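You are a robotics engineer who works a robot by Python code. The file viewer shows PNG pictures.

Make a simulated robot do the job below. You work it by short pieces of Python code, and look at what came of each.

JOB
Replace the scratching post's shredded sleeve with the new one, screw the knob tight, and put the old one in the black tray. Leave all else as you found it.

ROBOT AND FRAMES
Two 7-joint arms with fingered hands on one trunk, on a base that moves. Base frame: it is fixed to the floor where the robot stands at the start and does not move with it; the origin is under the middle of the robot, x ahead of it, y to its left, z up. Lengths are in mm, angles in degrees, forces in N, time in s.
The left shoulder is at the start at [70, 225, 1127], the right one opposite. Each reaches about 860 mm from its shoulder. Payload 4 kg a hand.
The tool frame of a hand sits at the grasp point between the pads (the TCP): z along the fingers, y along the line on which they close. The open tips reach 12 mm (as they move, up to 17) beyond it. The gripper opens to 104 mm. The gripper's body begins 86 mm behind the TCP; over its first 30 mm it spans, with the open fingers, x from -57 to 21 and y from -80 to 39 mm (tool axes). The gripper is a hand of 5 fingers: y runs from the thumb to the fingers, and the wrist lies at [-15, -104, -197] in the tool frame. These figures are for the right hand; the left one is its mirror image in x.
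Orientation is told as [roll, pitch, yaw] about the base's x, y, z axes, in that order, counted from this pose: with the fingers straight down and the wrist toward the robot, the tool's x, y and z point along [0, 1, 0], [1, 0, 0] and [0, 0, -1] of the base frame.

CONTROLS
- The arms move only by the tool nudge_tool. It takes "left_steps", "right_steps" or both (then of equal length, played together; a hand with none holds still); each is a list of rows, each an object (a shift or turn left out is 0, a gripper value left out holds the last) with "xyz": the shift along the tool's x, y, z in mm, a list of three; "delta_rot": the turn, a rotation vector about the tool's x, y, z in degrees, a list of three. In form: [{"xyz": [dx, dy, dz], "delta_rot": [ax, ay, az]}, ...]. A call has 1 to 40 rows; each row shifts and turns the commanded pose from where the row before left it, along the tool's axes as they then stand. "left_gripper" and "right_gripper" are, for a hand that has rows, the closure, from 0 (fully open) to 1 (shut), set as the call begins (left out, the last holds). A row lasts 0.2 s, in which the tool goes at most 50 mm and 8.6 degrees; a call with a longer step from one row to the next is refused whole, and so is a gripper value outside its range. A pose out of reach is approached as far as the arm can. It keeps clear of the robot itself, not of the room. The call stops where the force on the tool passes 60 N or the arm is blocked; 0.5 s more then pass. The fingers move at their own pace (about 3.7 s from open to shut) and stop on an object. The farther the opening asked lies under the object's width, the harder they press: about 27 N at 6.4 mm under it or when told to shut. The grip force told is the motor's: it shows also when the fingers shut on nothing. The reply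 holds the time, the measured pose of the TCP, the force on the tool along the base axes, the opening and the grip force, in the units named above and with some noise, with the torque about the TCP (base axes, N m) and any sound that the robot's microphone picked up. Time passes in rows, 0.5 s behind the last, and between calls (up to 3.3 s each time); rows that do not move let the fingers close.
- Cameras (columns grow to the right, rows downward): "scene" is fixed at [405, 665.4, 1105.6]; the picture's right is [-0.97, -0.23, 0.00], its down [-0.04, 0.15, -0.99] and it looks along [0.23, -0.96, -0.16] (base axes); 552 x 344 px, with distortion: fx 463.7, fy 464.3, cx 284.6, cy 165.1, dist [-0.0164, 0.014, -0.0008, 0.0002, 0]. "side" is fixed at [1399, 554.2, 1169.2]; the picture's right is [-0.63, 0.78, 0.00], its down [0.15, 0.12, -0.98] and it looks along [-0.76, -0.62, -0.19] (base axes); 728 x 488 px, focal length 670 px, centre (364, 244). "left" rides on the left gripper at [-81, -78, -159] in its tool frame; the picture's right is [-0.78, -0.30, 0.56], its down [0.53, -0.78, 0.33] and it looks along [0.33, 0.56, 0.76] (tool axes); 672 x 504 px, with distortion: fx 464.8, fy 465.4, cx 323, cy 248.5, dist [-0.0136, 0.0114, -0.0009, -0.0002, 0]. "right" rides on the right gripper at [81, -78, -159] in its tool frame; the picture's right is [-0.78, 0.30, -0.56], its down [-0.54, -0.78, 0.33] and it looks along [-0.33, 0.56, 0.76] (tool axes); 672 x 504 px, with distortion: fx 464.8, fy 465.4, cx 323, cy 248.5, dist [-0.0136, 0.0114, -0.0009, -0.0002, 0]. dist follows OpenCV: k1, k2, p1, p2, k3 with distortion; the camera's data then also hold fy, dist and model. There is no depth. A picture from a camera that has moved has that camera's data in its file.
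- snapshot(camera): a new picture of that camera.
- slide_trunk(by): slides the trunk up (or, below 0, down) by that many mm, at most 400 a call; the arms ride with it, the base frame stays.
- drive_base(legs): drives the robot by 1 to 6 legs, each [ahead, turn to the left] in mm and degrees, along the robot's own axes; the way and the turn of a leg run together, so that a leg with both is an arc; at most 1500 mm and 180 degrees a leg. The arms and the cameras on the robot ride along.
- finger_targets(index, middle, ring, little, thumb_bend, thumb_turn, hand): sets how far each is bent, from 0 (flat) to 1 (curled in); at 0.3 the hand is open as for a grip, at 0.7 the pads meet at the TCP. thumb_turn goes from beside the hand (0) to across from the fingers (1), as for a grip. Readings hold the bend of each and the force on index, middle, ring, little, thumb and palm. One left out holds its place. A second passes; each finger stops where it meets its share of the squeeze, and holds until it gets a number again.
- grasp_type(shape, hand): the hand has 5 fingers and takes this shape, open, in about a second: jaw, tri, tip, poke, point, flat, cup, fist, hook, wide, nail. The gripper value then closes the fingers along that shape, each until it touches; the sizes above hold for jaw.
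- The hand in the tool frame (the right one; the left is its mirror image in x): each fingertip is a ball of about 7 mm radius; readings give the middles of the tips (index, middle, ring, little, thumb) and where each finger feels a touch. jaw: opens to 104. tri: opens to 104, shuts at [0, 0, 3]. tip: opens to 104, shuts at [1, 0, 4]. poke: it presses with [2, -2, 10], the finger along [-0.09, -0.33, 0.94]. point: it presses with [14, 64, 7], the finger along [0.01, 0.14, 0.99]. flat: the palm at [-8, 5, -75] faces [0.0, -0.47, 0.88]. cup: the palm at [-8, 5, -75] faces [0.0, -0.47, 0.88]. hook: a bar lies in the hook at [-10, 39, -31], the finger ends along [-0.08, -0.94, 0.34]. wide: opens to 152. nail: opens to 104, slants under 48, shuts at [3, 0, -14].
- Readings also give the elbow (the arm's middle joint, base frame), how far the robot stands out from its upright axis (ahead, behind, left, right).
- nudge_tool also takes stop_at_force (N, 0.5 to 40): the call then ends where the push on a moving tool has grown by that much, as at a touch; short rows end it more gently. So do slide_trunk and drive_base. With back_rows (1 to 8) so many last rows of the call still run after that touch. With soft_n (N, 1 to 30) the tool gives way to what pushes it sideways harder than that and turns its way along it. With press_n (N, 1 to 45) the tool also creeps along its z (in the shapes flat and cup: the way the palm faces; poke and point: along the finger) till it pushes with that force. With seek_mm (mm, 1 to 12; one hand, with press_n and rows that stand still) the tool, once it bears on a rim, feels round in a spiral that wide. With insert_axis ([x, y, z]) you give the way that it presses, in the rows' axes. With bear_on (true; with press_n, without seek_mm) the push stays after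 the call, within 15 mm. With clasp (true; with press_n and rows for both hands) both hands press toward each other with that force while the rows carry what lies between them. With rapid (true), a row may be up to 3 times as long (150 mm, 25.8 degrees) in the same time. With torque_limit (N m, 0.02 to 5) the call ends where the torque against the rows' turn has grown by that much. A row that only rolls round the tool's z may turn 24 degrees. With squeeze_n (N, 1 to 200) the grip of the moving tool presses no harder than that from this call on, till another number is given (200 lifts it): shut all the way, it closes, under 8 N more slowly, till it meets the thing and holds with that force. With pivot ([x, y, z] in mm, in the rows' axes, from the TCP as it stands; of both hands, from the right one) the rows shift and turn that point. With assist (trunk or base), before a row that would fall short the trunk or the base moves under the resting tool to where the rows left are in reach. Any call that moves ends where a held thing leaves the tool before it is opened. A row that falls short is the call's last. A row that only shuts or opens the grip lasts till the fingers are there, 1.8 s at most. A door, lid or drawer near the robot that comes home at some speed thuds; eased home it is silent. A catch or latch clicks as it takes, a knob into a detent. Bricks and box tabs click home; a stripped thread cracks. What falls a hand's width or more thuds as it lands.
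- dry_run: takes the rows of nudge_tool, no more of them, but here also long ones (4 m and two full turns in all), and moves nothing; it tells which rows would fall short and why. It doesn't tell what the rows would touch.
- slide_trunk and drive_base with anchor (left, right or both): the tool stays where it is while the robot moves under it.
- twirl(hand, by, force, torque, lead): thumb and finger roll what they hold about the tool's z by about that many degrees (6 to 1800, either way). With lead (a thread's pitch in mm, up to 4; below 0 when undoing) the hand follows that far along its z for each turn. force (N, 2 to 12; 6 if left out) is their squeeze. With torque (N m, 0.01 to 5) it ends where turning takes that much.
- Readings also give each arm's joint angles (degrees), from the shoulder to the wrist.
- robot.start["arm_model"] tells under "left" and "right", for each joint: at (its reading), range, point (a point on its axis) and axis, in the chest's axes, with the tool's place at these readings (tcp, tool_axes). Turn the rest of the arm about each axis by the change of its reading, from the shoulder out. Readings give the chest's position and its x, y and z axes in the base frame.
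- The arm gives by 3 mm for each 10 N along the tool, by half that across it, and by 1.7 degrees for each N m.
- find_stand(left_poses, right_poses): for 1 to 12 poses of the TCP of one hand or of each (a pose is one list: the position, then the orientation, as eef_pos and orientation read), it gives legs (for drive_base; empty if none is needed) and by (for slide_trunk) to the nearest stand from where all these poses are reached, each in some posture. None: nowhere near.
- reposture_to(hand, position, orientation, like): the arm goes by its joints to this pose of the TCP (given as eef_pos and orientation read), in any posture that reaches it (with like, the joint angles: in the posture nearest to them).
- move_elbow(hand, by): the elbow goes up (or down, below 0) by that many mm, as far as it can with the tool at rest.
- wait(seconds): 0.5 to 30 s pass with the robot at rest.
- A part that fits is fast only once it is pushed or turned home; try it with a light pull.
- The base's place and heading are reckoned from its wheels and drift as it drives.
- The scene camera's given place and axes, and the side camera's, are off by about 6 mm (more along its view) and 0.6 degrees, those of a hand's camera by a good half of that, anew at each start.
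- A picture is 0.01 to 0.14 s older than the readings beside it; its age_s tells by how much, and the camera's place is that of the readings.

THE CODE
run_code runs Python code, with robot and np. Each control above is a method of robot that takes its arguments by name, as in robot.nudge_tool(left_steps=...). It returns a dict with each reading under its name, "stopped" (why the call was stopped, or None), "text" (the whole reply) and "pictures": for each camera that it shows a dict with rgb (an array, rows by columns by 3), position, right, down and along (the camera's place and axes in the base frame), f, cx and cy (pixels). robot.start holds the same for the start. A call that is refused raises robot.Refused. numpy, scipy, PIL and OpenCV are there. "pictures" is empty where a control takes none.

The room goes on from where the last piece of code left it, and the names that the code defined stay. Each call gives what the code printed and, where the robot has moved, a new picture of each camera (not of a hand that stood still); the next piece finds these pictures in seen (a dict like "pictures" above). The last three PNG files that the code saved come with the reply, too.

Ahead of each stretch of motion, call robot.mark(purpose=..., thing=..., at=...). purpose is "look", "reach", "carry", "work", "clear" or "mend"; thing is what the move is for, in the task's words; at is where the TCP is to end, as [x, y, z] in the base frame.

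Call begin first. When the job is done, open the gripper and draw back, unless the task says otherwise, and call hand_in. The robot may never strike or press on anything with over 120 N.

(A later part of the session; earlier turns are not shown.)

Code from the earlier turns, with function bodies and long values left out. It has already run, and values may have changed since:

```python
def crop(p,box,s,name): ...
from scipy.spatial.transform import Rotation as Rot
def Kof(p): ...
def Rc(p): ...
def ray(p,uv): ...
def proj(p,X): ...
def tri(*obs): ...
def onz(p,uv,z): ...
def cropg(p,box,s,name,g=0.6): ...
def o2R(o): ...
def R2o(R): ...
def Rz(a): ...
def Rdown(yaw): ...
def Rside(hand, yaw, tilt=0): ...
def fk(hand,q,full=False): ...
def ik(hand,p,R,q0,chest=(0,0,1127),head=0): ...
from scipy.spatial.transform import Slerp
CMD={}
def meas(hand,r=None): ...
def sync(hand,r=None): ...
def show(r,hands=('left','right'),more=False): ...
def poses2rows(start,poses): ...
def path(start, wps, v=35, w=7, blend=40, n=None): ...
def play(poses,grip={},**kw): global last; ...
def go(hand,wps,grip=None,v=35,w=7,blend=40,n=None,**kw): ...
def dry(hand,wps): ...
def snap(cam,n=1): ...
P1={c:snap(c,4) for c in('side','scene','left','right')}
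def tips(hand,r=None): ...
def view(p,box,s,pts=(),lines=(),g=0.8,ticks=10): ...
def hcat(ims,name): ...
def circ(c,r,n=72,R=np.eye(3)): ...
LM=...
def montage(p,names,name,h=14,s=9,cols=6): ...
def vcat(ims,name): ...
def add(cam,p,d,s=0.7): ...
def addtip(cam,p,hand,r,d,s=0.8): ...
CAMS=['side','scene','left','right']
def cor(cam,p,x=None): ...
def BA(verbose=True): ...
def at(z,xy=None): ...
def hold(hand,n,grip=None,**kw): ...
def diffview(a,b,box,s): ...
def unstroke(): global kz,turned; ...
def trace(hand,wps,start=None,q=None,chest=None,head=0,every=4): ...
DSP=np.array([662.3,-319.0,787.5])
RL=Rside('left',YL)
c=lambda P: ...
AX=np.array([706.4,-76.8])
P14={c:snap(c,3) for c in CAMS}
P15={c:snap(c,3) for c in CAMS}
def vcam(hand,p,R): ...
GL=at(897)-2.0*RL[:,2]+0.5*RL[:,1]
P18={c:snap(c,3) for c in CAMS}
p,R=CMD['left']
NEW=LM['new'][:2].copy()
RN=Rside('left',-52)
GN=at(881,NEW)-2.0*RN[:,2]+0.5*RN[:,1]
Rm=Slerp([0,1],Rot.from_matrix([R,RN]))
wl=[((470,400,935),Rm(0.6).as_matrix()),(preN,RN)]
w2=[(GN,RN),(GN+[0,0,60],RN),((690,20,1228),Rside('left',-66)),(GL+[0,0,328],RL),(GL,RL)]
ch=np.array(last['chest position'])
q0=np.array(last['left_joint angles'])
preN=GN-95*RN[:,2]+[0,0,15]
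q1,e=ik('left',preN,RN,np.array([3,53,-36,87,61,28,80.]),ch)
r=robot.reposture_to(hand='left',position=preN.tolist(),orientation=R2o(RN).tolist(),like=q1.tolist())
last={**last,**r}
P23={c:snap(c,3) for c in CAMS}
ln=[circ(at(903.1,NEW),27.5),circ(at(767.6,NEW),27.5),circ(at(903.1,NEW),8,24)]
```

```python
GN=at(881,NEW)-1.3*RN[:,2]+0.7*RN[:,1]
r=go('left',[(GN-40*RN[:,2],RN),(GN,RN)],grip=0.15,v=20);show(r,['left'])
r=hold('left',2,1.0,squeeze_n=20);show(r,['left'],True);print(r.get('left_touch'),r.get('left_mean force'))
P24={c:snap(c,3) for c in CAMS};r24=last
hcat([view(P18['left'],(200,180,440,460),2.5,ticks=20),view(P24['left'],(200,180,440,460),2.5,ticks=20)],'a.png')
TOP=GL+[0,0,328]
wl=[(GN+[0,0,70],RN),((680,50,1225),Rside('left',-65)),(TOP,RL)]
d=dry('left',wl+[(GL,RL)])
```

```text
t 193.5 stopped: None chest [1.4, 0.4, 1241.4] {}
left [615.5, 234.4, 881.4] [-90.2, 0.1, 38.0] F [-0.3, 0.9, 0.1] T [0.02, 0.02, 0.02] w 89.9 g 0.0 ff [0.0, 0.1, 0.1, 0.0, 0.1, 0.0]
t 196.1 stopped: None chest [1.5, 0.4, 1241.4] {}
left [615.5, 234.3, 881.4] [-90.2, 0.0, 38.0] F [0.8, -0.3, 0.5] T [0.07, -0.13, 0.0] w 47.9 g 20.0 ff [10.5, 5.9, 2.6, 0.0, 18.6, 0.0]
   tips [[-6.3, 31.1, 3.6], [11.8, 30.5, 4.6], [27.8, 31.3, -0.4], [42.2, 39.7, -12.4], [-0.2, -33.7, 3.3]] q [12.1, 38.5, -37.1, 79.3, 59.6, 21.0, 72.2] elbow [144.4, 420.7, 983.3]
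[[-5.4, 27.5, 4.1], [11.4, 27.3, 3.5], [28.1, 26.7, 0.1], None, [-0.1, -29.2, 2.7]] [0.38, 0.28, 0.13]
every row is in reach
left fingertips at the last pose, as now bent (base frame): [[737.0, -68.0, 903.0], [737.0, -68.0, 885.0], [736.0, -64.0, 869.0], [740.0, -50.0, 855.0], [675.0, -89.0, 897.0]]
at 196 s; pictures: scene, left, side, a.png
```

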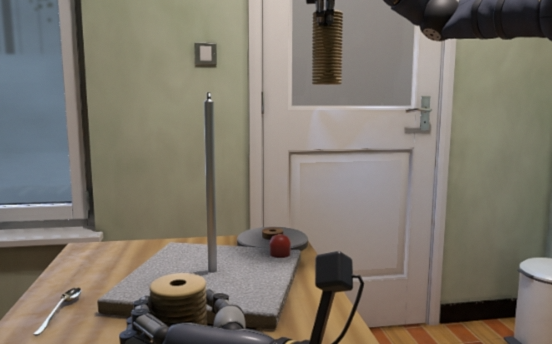

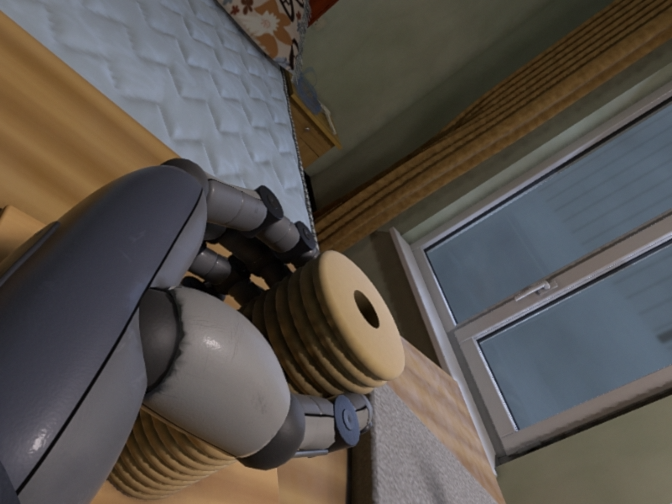

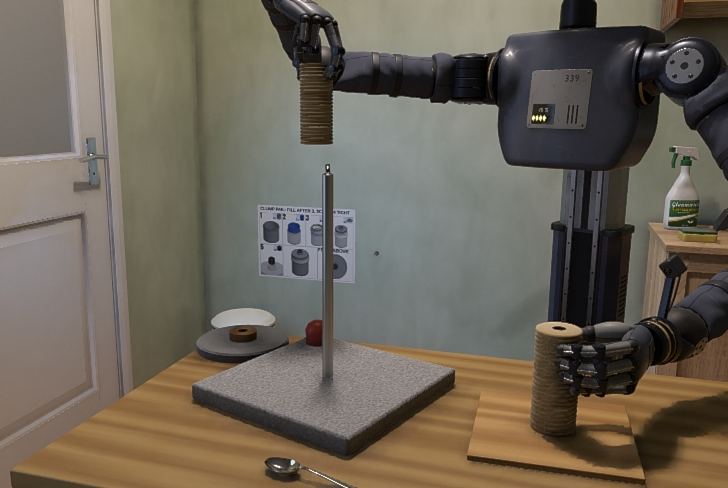

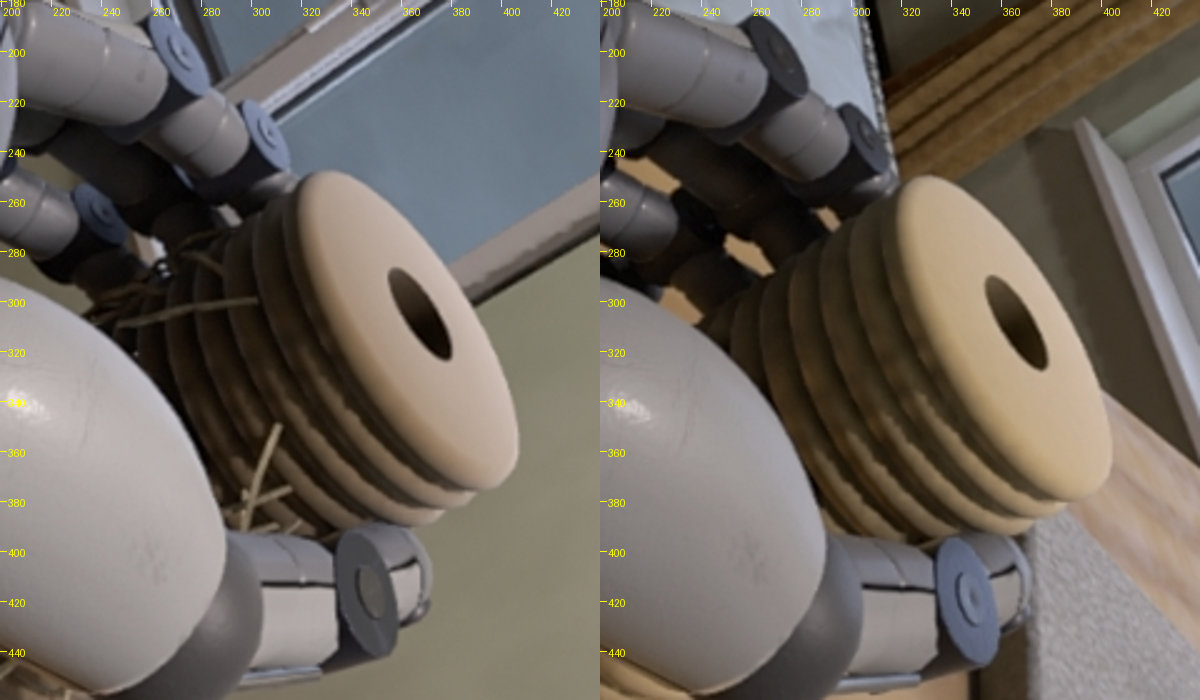

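```python
robot.mark(purpose='carry',thing='new sleeve',at=GL.tolist())
TOP=GL+[0,0,325]
wl=[(GN+[0,0,70],RN),((680,50,1232),Rside('left',-65)),(TOP+[0,0,8],RL),(TOP,RL)]
r=go('left',wl,v=32,blend=60);show(r,['left'],True)
P25={c:snap(c,4) for c in CAMS};r25=last
SA=LM['stud'][:2]
ln=[circ(at(z,SA),27.8,48) for z in (1108,1150,1243)]
hcat([view(cor('side',P25['side']),(290,40,370,190),6,(),ln),view(cor('scene',P25['scene']),(175,20,245,120),8,(),ln),view(P25['left'],(200,180,440,460),2,ticks=20)],'a.png')
```

```text
t 201.2 stopped: None chest [1.7, 0.2, 1241.3] {}
left [705.6, -73.5, 1221.1] [-89.9, 0.3, 20.1] F [-0.4, -0.1, -1.9] T [0.0, 0.01, 0.0] w 47.2 g 20.5 ff [10.1, 6.3, 3.4, 0.1, 19.8, 0.0]
   tips [[-6.3, 31.1, 3.6], [11.0, 30.0, 4.3], [27.3, 30.9, 0.3], [41.4, 39.9, -12.2], [1.0, -34.7, 3.6]] q [52.0, 6.9, -36.6, 86.5, 19.2, -35.1, 106.9] elbow [336.5, 256.0, 1048.3]
at 201 s; pictures: scene, left, side, a.png
```

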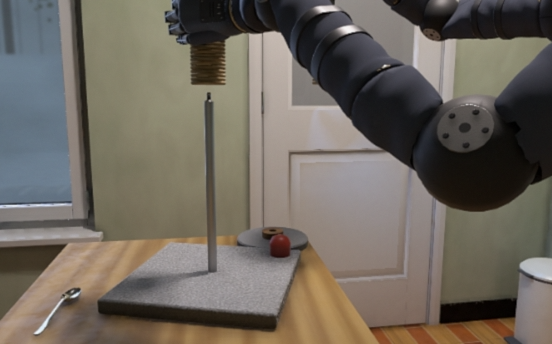

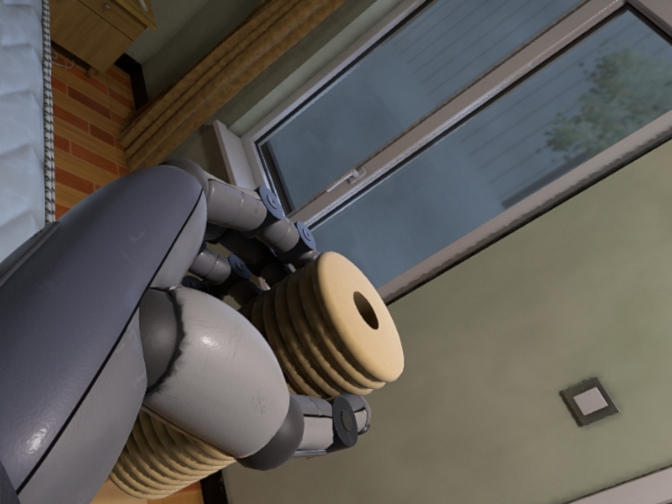

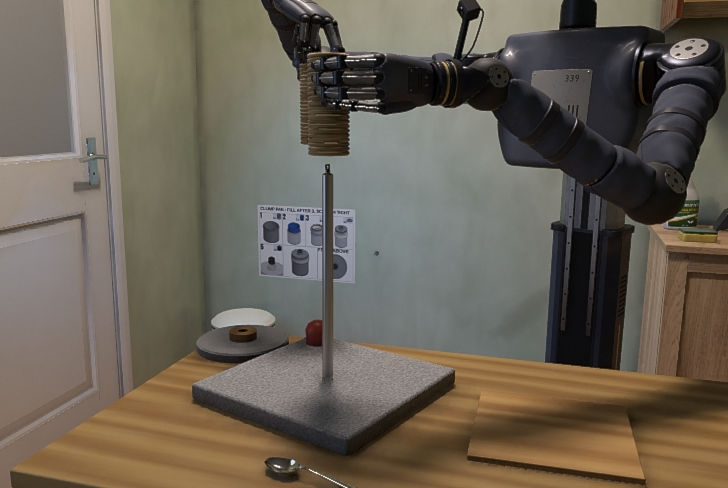

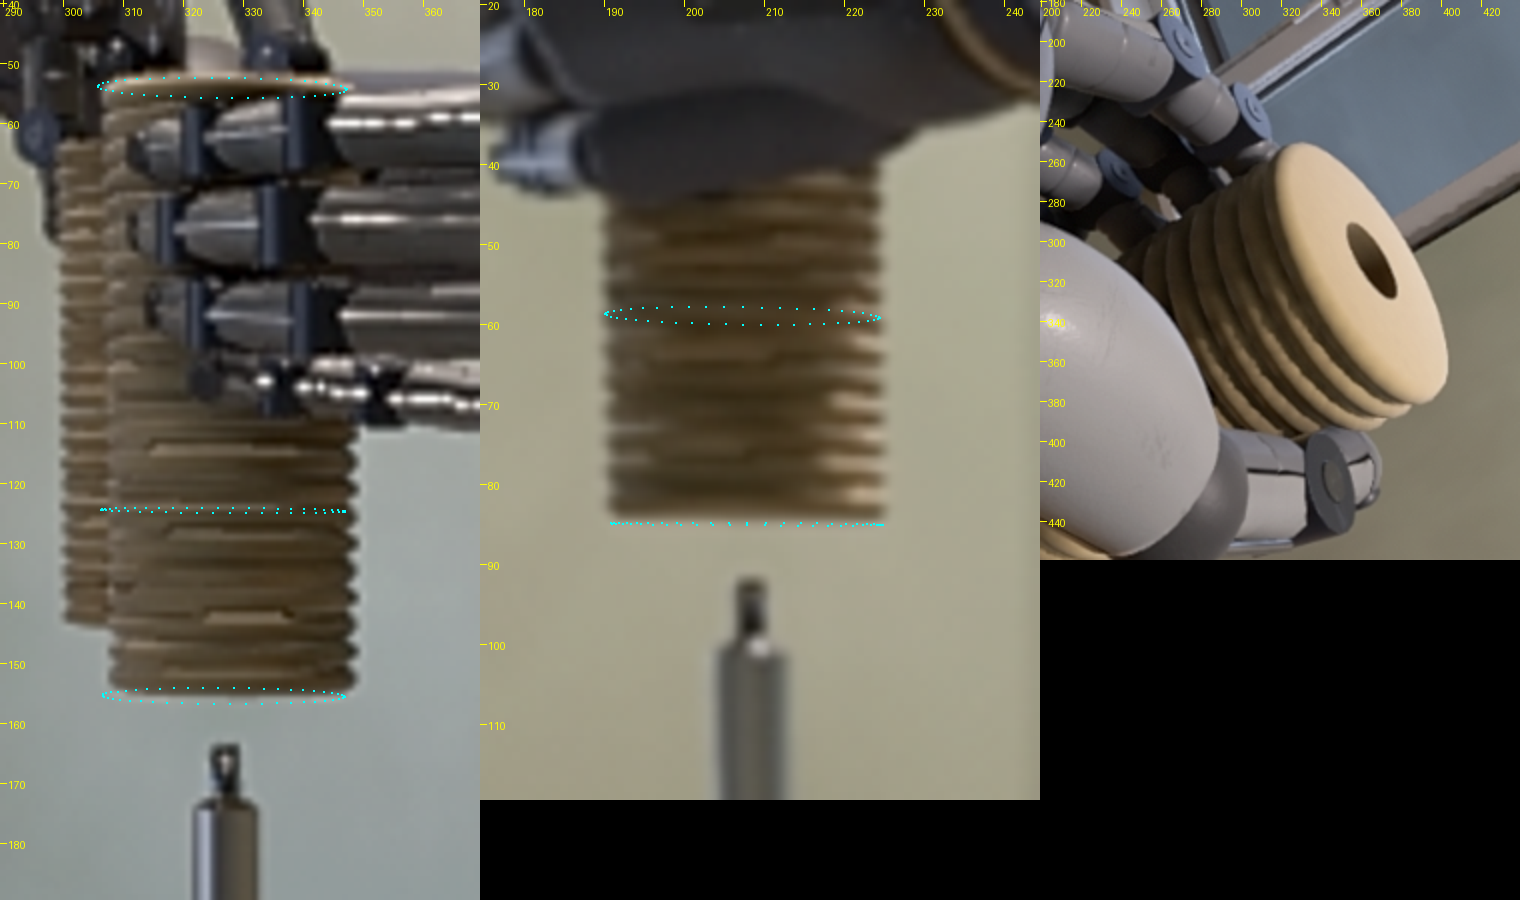

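```python
def edges(p,rows,u0,u1):
    out=[]
    for v in rows:
        a=p['rgb'][v,u0:u1].astype(float)[:,1]
        def e(a):
            bg=a[:3].mean();d=np.abs(a-bg);i=np.argmax(d>22);pk=d[i:i+3].max();th=pk/2
            j=np.argmax(d>th);return j-1+(th-d[j-1])/(d[j]-d[j-1])
        out.append((u0+e(a),u1-1-e(a[::-1])))
    o=np.array(out);return ((o[:,0]+o[:,1]).mean()/2,float(np.mean(rows))),(o[:,1]-o[:,0]).mean()
def axis_xy(P,rs,rc,hs,hc):
    (a,wa),(b,wb)=edges(P['side'],rs,327-hs,328+hs),edges(P['scene'],rc,208-hc,209+hc)
    A=[];B=[]
    for cam,uv in(('side',a),('scene',b)):
        o,v=ray(cor(cam,P[cam]),uv);n=np.array([-v[1],v[0]]);A.append(n);B.append(n@o[:2])
    X=np.linalg.solve(A,B);print('px',np.round(a,2).tolist(),round(wa,1),np.round(b,2).tolist(),round(wb,1),'xy',np.round(X,2).tolist());return X
ROD=axis_xy(P25,range(176,200),range(103,145),11,10)
axis_xy(P25,range(164,166),range(93,98),8,7)
sl=axis_xy(P25,range(146,154),range(66,83),27,24)
axis_xy(P18,range(146,150),range(71,80),27,24)
axis_xy(P15,range(136,151),range(66,81),27,24)
print(ROD-sl)
```

```text
px [327.06, 187.5] 11.2 [208.72, 123.5] 8.2 xy [705.87, -75.98]
px [327.11, 164.5] 4.6 [208.32, 95.0] 3.5 xy [705.54, -76.09]
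px [328.26, 149.5] 40.2 [207.18, 74.0] 33.1 xy [705.78, -73.67]
px [326.63, 147.5] 40.0 [209.1, 75.0] 33.5 xy [704.25, -78.07]
px [328.28, 143.0] 40.2 [208.61, 73.0] 33.9 xy [703.9, -75.31]
[ 0.1 -2.3]
at 201 s; pictures: none, as the robot has not moved
```

```python
G2=GL+[0.1,-2.1,0]
r=go('left',[(G2+[0,0,315],RL),(G2+[0,0,275],RL)],v=4,stop_at_force=4);show(r,['left'],True)
P26={c:snap(c,3) for c in ('side','scene')}
hcat([view(P26['side'],(290,60,370,220),5),view(P26['scene'],(175,40,245,140),8)],'a.png')
```

```text
t 204.4 stopped: None chest [1.8, 0.2, 1241.3] {}
left [705.7, -76.2, 1171.7] [-89.9, 0.3, 20.1] F [0.2, 0.4, -1.9] T [0.02, -0.03, 0.02] w 47.2 g 20.1 ff [10.3, 6.3, 3.1, 0.1, 19.6, 0.0]
   tips [[-6.3, 31.1, 3.6], [11.0, 30.0, 4.3], [27.3, 30.9, 0.3], [41.4, 39.9, -12.2], [1.0, -34.7, 3.6]] q [46.7, 6.4, -36.8, 84.6, 16.9, -29.3, 105.4] elbow [321.3, 247.6, 1021.6]
at 204 s; pictures: scene, left, side, a.png
```

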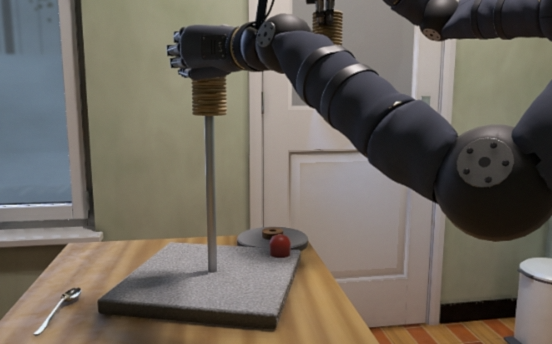

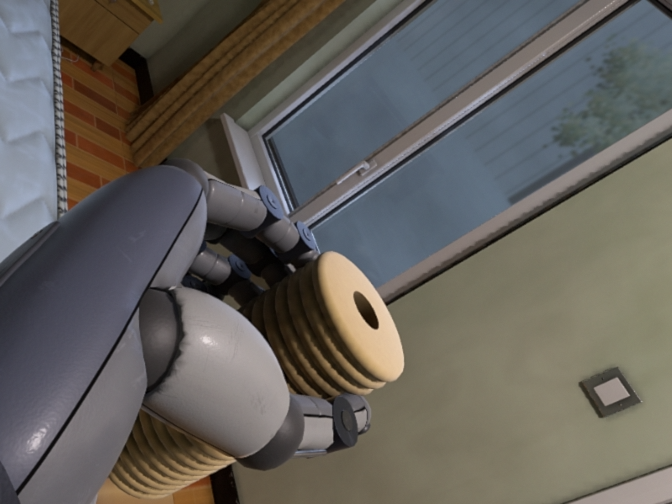

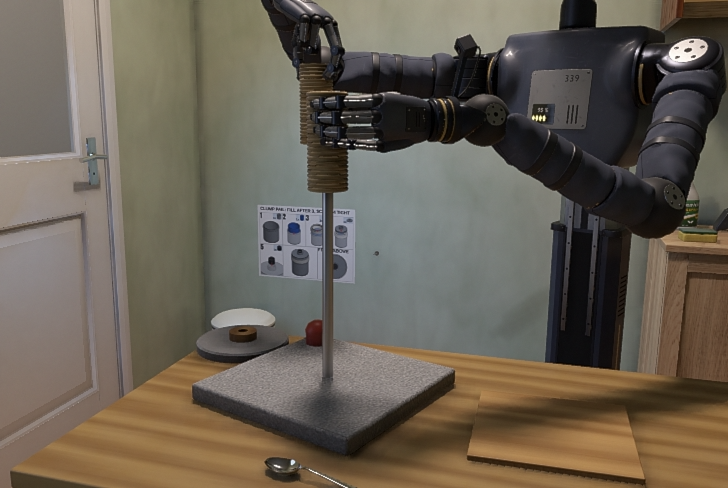

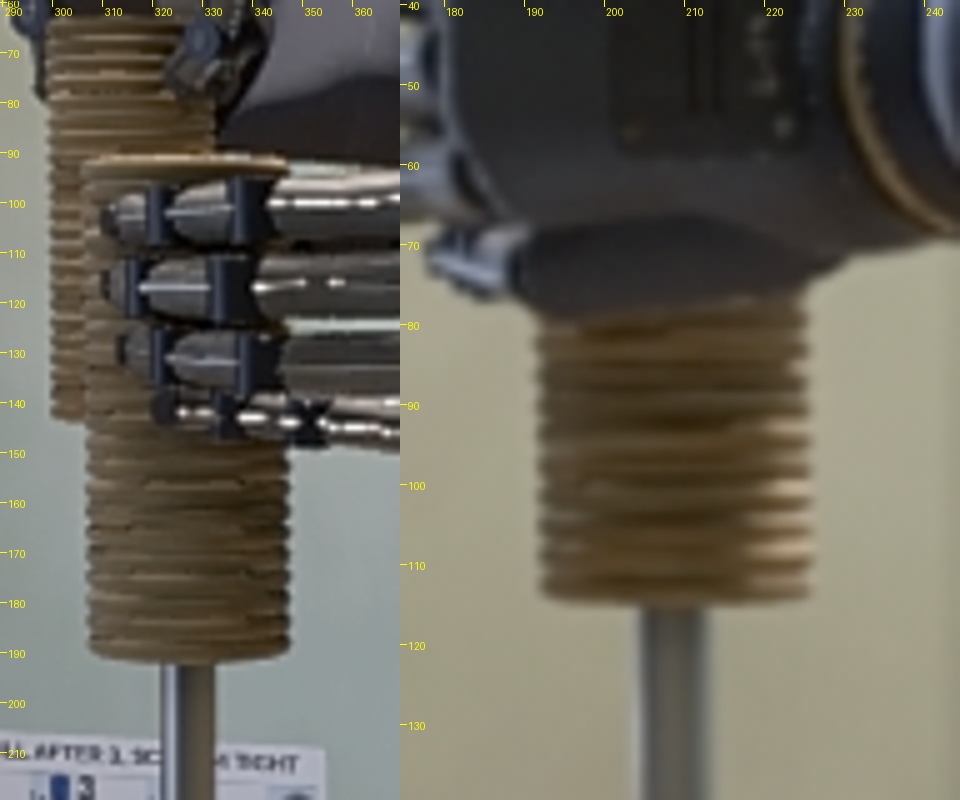

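```python
ps=path(CMD['left'],[(G2+[0,0.3,6],RL)],v=12)+[(G2+[0,0.3,z],RL) for z in (4,2.5,1,-.5,-2,-3.5,-5,-6.5)]
r=play({'left':ps},stop_at_force=6);show(r,['left'],True)
P27={c:snap(c,3) for c in ('side','scene')}
hcat([view(P27['side'],(290,260,410,400),5),diffview(P1['side'],P27['side'],(180,120,480,470),2)],'a.png')
```

```text
t 217.3 stopped: stopped in row 32 (left hand): the force on the tool changed by as much as was asked; the commanded pose now lies on the row's line, as far along as the tool got chest [0.3, 0.8, 1240.0] {}
left [706.1, -77.0, 897.9] [-90.3, -0.1, 20.1] F [0.8, 1.9, -0.3] T [0.02, -0.02, 0.01] w 47.6 g 20.2 ff [10.6, 6.3, 3.3, 0.0, 19.0, 0.0]
   tips [[-6.3, 31.1, 3.6], [11.0, 30.0, 4.3], [26.4, 31.2, 0.3], [41.4, 39.9, -12.2], [0.1, -34.1, 2.8]] q [37.0, -0.6, -42.5, 42.8, 11.4, 17.0, 102.8] elbow [278.0, 207.9, 986.9]
at 217 s; pictures: scene, left, side, a.png
```

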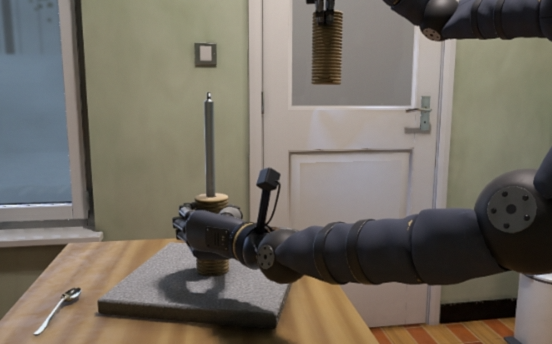

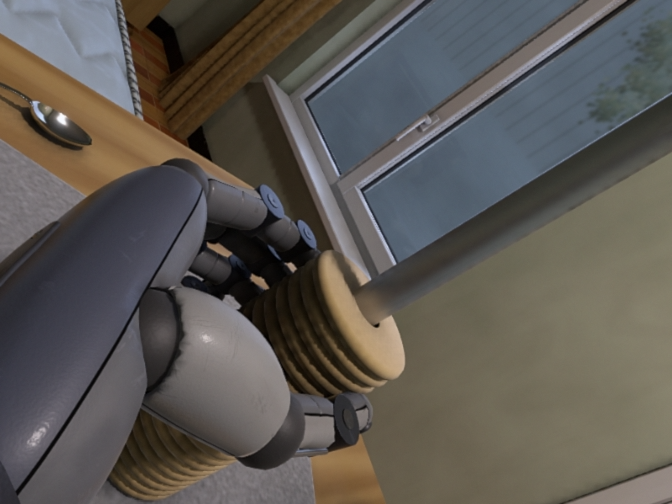

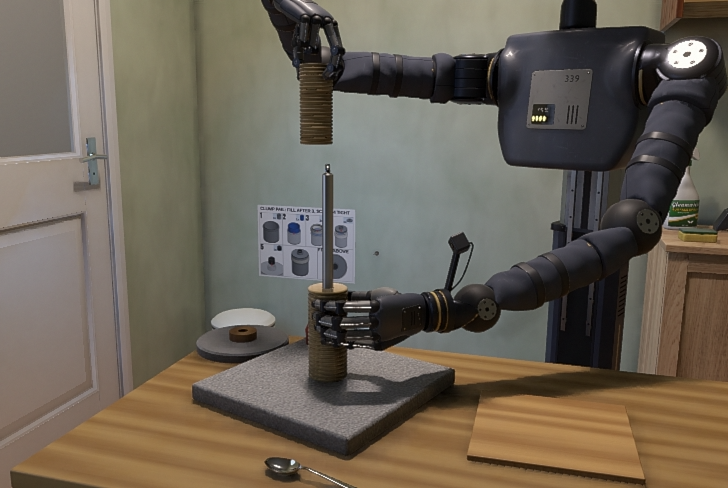

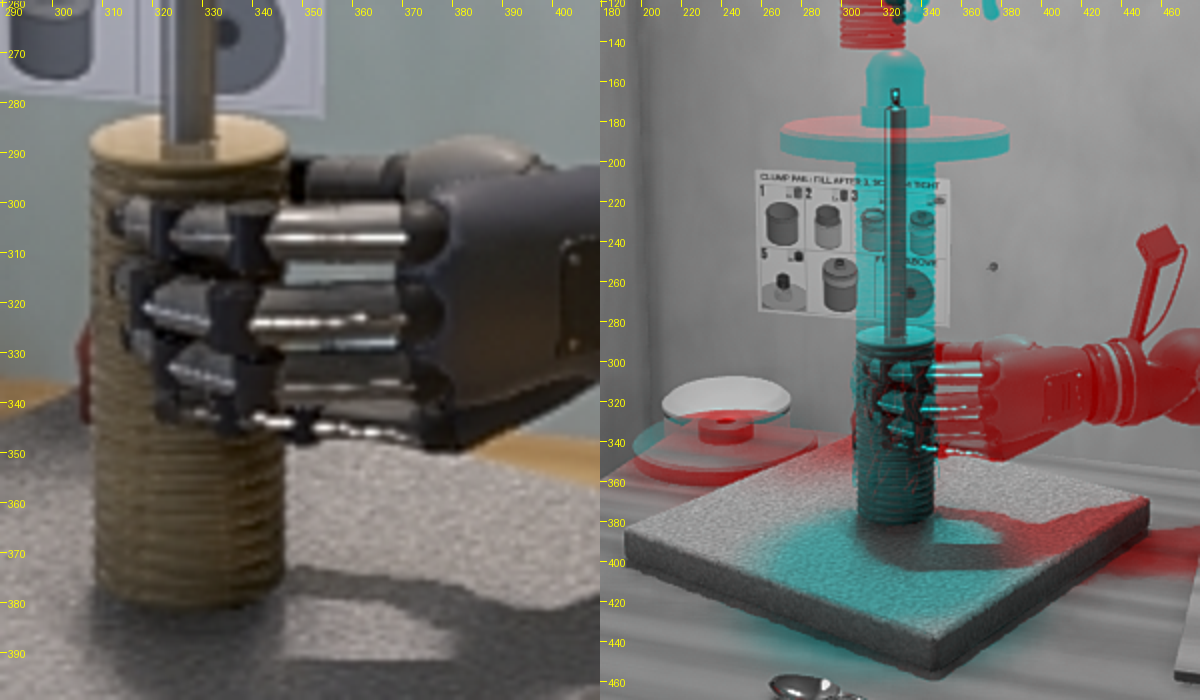

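```python
CMD['left']=(np.array([706.1,-76.6,897.3]),RL)
robot.mark(purpose='clear',thing='new sleeve',at=(CMD['left'][0]-130*RL[:,2]).tolist())
r=hold('left',4,0.15);show(r,['left'])
pl=path(CMD['left'],[(CMD['left'][0]-130*RL[:,2],RL)],v=25)
UP=np.array([707.3,-77.2])
pr=path(CMD['right'],[(at(1234,UP),Rdown(45)),(at(1227,UP),Rdown(45))],v=28,w=6)
robot.mark(purpose='carry',thing='upper sleeve',at=[707,-77,1040])
r=play({'left':pl,'right':pr});show(r,more=True)
P28={c:snap(c,4) for c in CAMS}
ROD=axis_xy(P28,range(176,200),range(103,145),11,10)
sl=axis_xy(P28,range(136,153),range(66,83),27,24)
su=axis_xy(P28,range(85,102),range(25,42),27,24)
print(ROD-sl,su-sl)
hcat([view(P28['side'],(280,30,380,200),5),view(P28['scene'],(160,0,260,130),5)],'a.png')
```

```text
t 219.0 stopped: None chest [0.2, 0.6, 1240.1] {}
left [705.3, -76.0, 896.9] [-90.3, 0.0, 20.1] F [0.5, 0.1, 0.6] T [0.04, -0.01, 0.03] w 90.1 g 0.0 ff [0.0, 0.1, 0.0, 0.0, 0.0, 0.0]
t 222.0 stopped: None chest [0.2, 0.8, 1240.0] {}
left [661.2, 44.5, 895.6] [-90.3, 0.0, 20.1] F [0.2, 1.2, -0.7] T [0.02, -0.03, 0.04] w 90.1 g 0.1 ff [0.0, 0.0, 0.1, 0.0, 0.0, 0.1]
   tips [[-5.2, 51.4, 4.2], [11.1, 50.9, 3.9], [28.1, 51.5, 1.2], [42.8, 52.0, -16.1], [-0.4, -53.1, 3.4]] q [27.6, 20.3, -44.4, 66.3, 15.0, 14.2, 108.5] elbow [228.7, 326.5, 966.3]
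right [707.8, -78.1, 1228.7] [0.3, 0.3, 45.2] F [1.2, 0.2, -1.1] T [0.01, -0.03, 0.04] w 45.0 g 20.0 ff [10.2, 9.7, 0.0, 0.1, 20.1, 0.1]
   tips [[9.2, 31.3, 4.7], [-9.2, 30.2, 3.7], [-25.0, -5.0, -65.5], [-37.1, -7.0, -70.9], [-0.4, -33.9, 2.7]] q [99.6, 13.9, -66.9, 44.2, 87.6, -78.7, -14.5] elbow [391.2, -288.9, 1300.0]
px [327.06, 187.5] 11.2 [208.72, 123.5] 8.1 xy [705.87, -75.98]
px [325.18, 144.0] 40.1 [207.65, 74.0] 33.7 xy [706.89, -78.37]
px [325.37, 93.0] 40.7 [206.92, 33.0] 34.7 xy [706.55, -78.03]
[-1.   2.4] [-0.3  0.3]
at 222 s; pictures: scene, right, left, side, a.png
```

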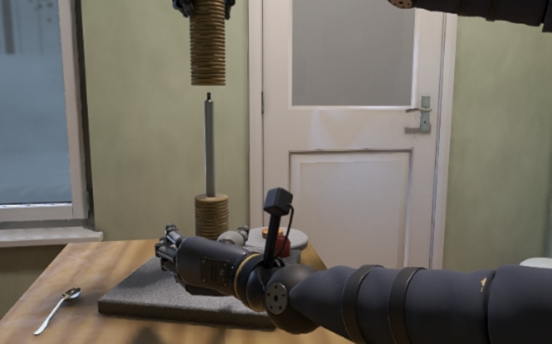

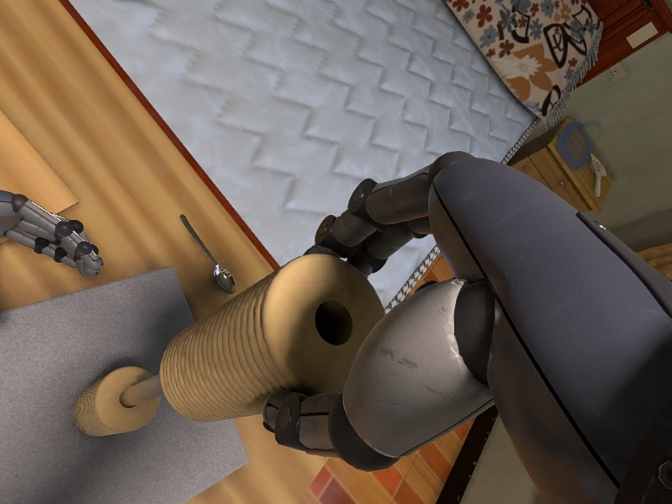

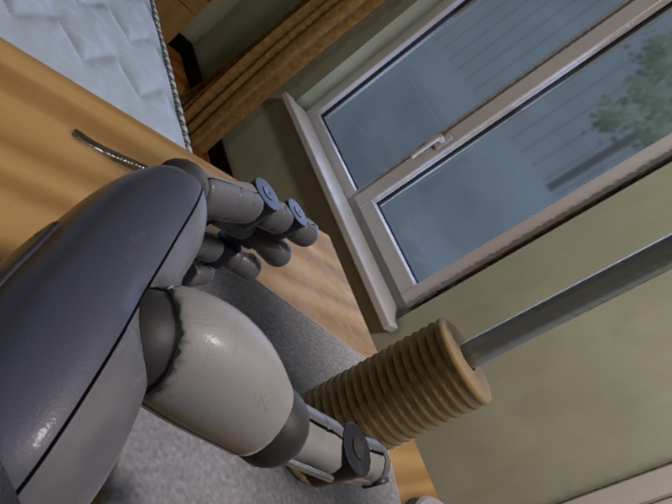

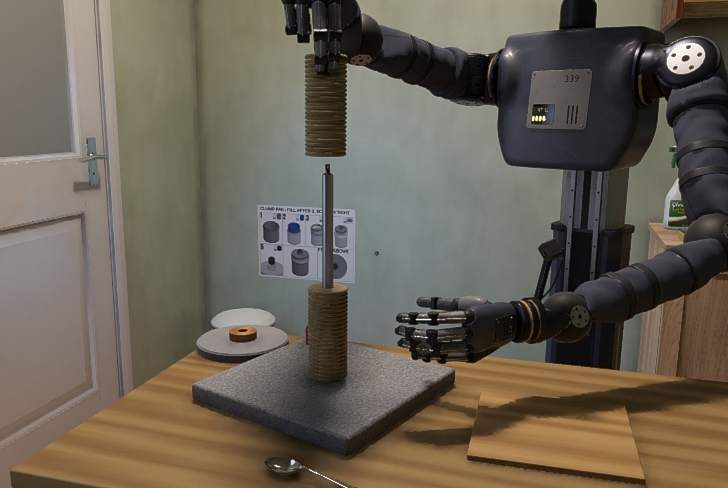

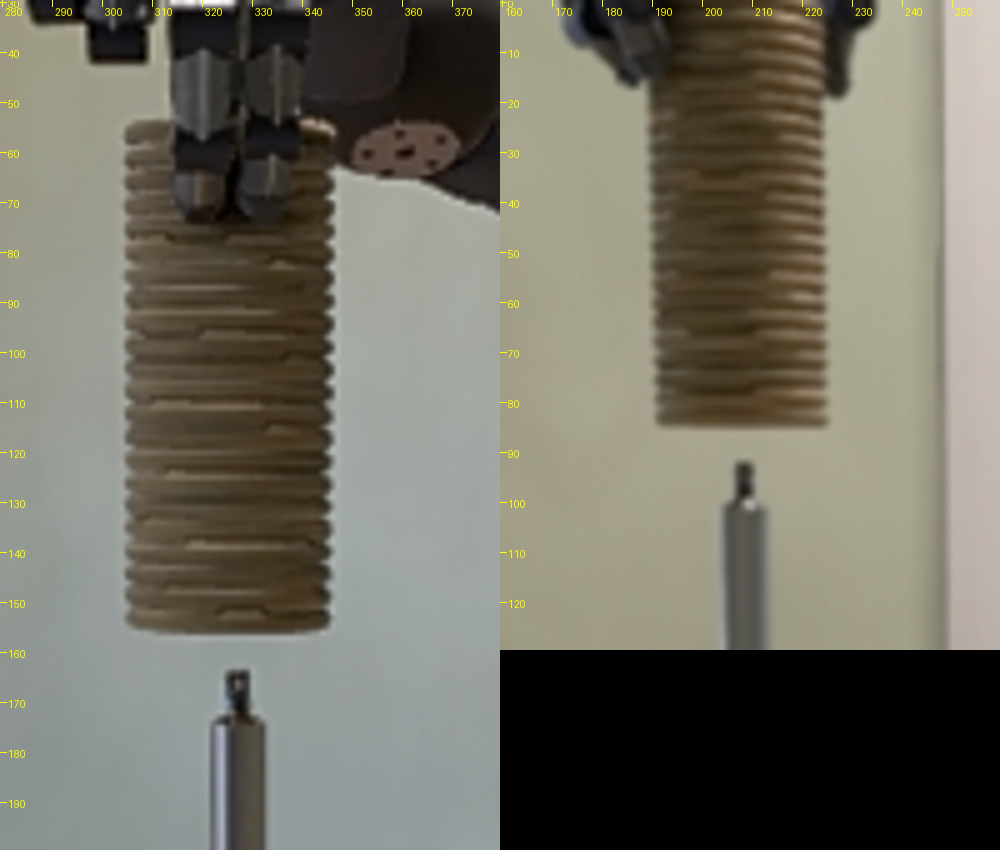

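```python
U2=UP+[-0.9,1.9]
r=go('right',[(at(1217,U2),Rdown(45)),(at(1185,U2),Rdown(45))],v=4,stop_at_force=4);show(r,['right'])
if not r['stopped']:
    U3=(U2+AX)/2
    ps=path(CMD['right'],[(at(1045,U3),Rdown(45))],v=12)+[(at(z,U3),Rdown(45)) for z in (1043,1041.5,1040,1038.5,1037,1035.5,1034,1032.5)]
    r=play({'right':ps},stop_at_force=6);show(r,['right'],True)
P29={c:snap(c,3) for c in ('side','scene')}
hcat([view(P14['side'],(280,150,380,310),4),view(P29['side'],(280,150,380,310),4),diffview(P1['side'],P29['side'],(180,120,480,470),2)],'a.png')
```

```text
t 224.8 stopped: None chest [0.2, 0.8, 1240.0] {}
right [707.4, -76.8, 1185.8] [0.3, 0.3, 45.2] F [-0.5, -0.5, -2.2] T [0.03, -0.01, -0.02] w 45.0 g 19.6 ff [10.3, 9.6, 0.1, 0.1, 20.1, 0.0]
t 232.6 stopped: stopped in row 22 (right hand): the force on the tool changed by as much as was asked; the commanded pose now lies on the row's line, as far along as the tool got chest [0.1, 0.8, 1240.3] {}
right [706.1, -77.1, 1039.0] [0.2, 0.3, 45.3] F [1.4, -0.7, 0.2] T [0.02, -0.01, 0.0] w 45.0 g 20.1 ff [10.6, 9.9, 0.0, 0.1, 19.3, 0.0]
   tips [[8.2, 30.6, 4.4], [-9.2, 30.2, 3.7], [-25.0, -5.0, -65.5], [-37.1, -7.0, -70.9], [0.9, -34.1, 3.5]] q [80.9, 20.7, -71.3, 58.5, 81.5, -62.3, -11.1] elbow [384.9, -320.8, 1198.9]
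at 233 s; pictures: scene, right, side, a.png
```

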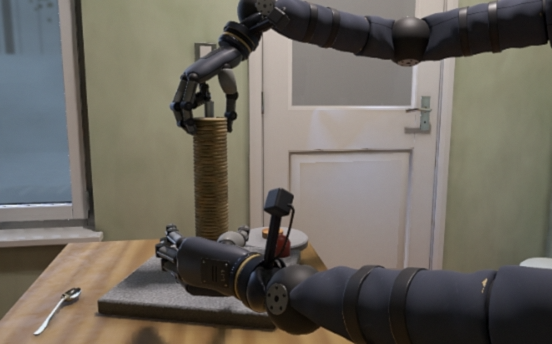

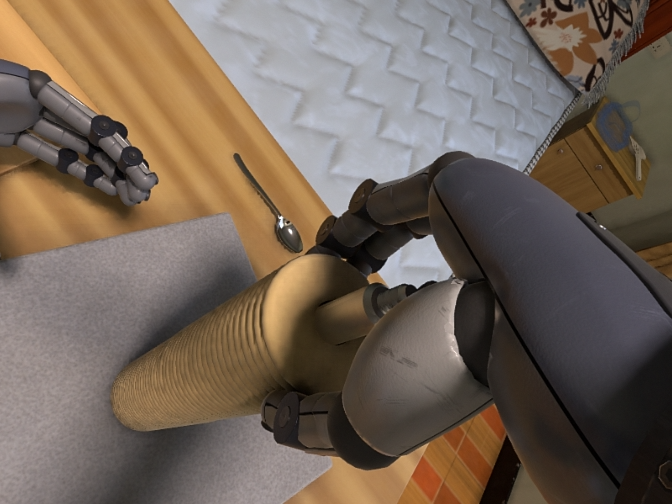

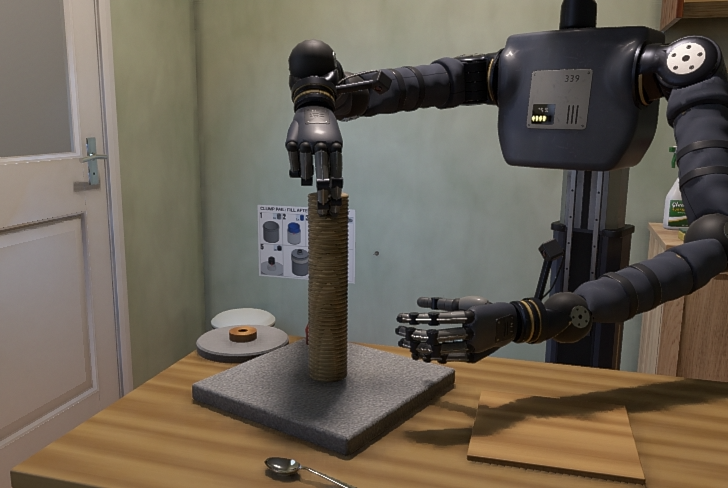

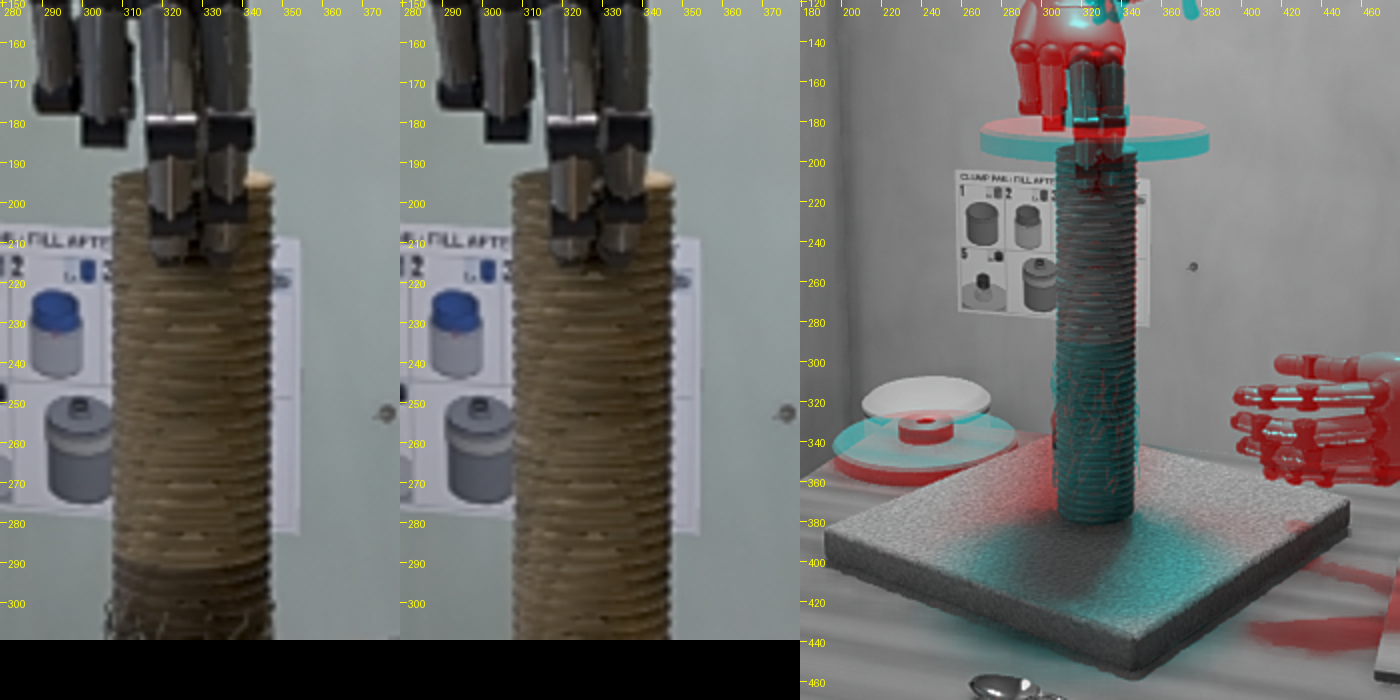

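```python
CMD['right']=(np.array([706.5,-76.9,1039.4]),CMD['right'][1])
robot.mark(purpose='clear',thing='upper sleeve',at=[706,-77,1130])
r=hold('right',4,0.32);show(r,['right'])
robot.mark(purpose='reach',thing='disc on the scratching post',at=DSP.tolist())
r=go('right',[(at(1140),Rdown(45)),((670,-260,1125),Rdown(28)),(DSP+[0,0,110],Rdown(15)),(DSP+[0,0,28],Rdown(15))],v=40,blend=40);show(r,['right'],True)
P30={c:snap(c,3) for c in ('side','scene','right')}
hub=DSP+Rdown(15)@np.array([0,-2,0]);hub[2]=790
hcat([view(cor('right',P30['right']),(200,240,380,440),4,tips('right'),[circ(hub,23.3),circ(hub,8,24)],ticks=20)],'a.png')
```

```text
t 234.4 stopped: None chest [-0.0, 0.9, 1240.3] {}
right [705.6, -76.6, 1039.7] [0.3, 0.3, 45.2] F [-0.1, -0.1, -0.1] T [0.01, 0.0, 0.01] w 71.3 g 0.0 ff [0.0, 0.0, 0.0, 0.0, 0.1, 0.0]
t 238.4 stopped: None chest [0.2, 0.9, 1239.5] {}
right [662.5, -318.8, 815.1] [0.1, -0.2, 15.0] F [0.2, 0.7, 0.4] T [-0.01, -0.01, 0.01] w 71.3 g 0.1 ff [0.1, 0.0, 0.0, 0.0, 0.1, 0.1]
   tips [[8.3, 42.3, 3.6], [-8.8, 43.3, 4.1], [-24.6, -6.6, -55.7], [-35.7, -8.8, -62.0], [-1.0, -42.8, 2.8]] q [57.6, 44.8, -75.7, 65.0, 67.8, -35.3, 8.3] elbow [282.2, -442.7, 1111.3]
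at 238 s; pictures: scene, right, side, a.png
```

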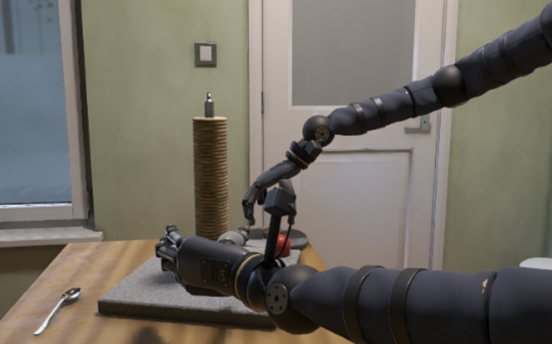

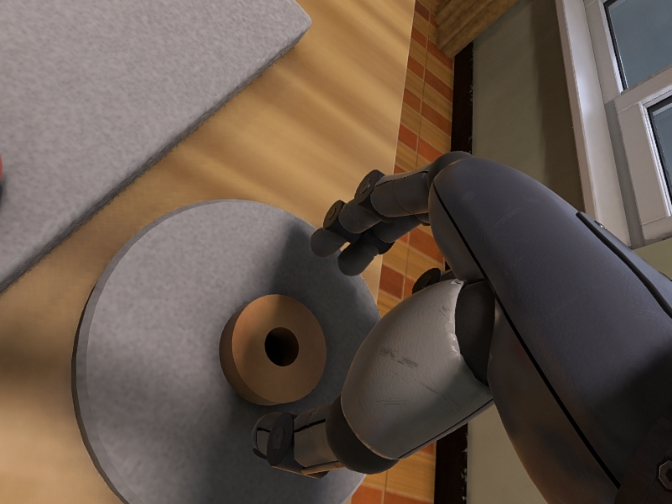

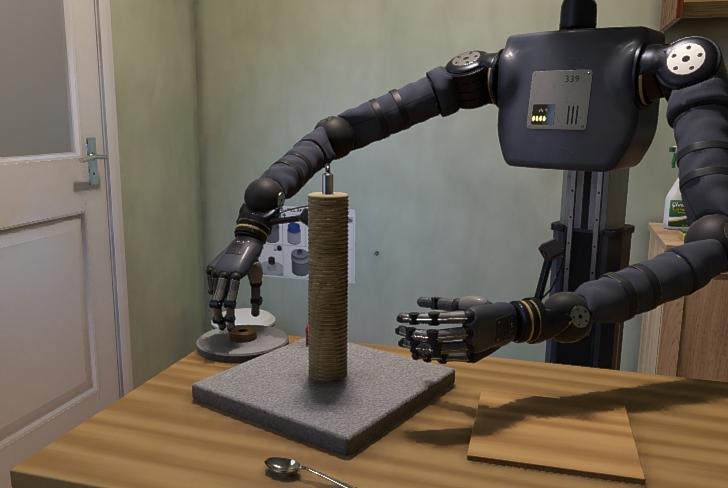

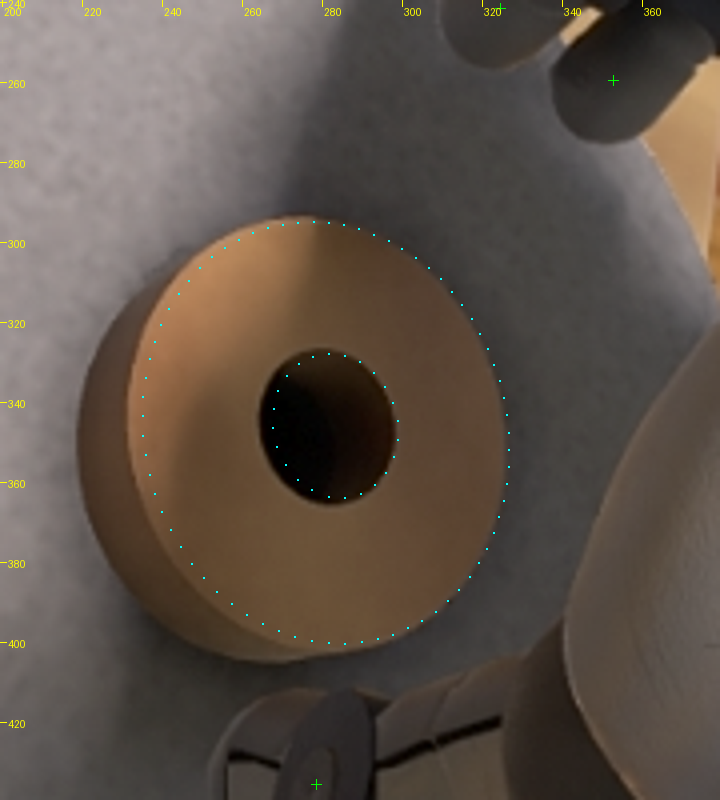

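```python
g=DSP+[-0.8,0,0]
r=go('right',[(g,Rdown(15))],grip=0.38,v=6,stop_at_force=4);show(r,['right'])
r=hold('right',3,1.0,squeeze_n=22);show(r,['right'],True);print(r.get('right_touch'))
ff=r['right_finger forces']
if min(ff[0],ff[1])>5 and ff[4]>13:
    robot.mark(purpose='carry',thing='disc on the scratching post',at=[707,-77,1083])
    DP=np.array([706.8,-76.5])
    r=go('right',[(g+[0,0,90],Rdown(15)),((668,-290,1145),Rdown(15)),(at(1147,DP),Rdown(15)),(at(1136,DP),Rdown(15))],v=34,blend=60);show(r,['right'],True)
    P31={c:snap(c,4) for c in ('side','scene','right')}
    hcat([view(P31['side'],(260,100,400,220),5),view(P31['scene'],(150,30,270,140),5)],'a.png')
```

```text
t 240.1 stopped: None chest [-0.2, 0.9, 1239.5] {}
right [661.5, -317.9, 788.2] [0.0, -0.3, 15.0] F [0.0, -1.4, 1.4] T [-0.02, 0.01, 0.04] w 65.2 g 0.0 ff [0.0, 0.9, 0.1, 0.1, 0.6, 0.1]
t 242.4 stopped: None chest [-0.5, 0.1, 1239.4] {}
right [661.2, -317.8, 788.4] [0.1, -0.3, 15.0] F [-0.1, 1.5, 2.5] T [0.02, -0.01, 0.03] w 34.9 g 21.7 ff [11.0, 10.7, 0.0, 0.0, 23.2, 0.1]
   tips [[10.2, 24.0, 4.3], [-10.5, 23.7, 4.3], [-24.6, -7.0, -63.0], [-35.5, -7.8, -67.9], [-0.6, -30.3, 3.3]] q [55.4, 42.5, -75.6, 61.0, 68.4, -32.5, 6.1] elbow [283.0, -434.7, 1097.3]
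[[7.2, 20.6, 4.3], [-8.2, 21.4, 4.0], None, None, [0.4, -26.0, 3.5]]
t 247.0 stopped: None chest [0.5, 0.9, 1240.5] {}
right [706.8, -76.7, 1136.4] [0.0, -0.2, 14.9] F [-0.6, -0.6, -1.3] T [0.0, 0.03, -0.02] w 34.9 g 22.2 ff [10.7, 11.4, 0.1, 0.0, 22.1, 0.0]
   tips [[8.7, 24.1, 3.7], [-10.0, 24.3, 5.0], [-25.0, -3.6, -65.5], [-37.1, -5.4, -69.9], [-0.6, -30.3, 3.3]] q [90.4, 19.9, -72.8, 66.9, 64.3, -73.9, 31.2] elbow [388.1, -319.3, 1250.4]
at 247 s; pictures: scene, right, side, a.png
```

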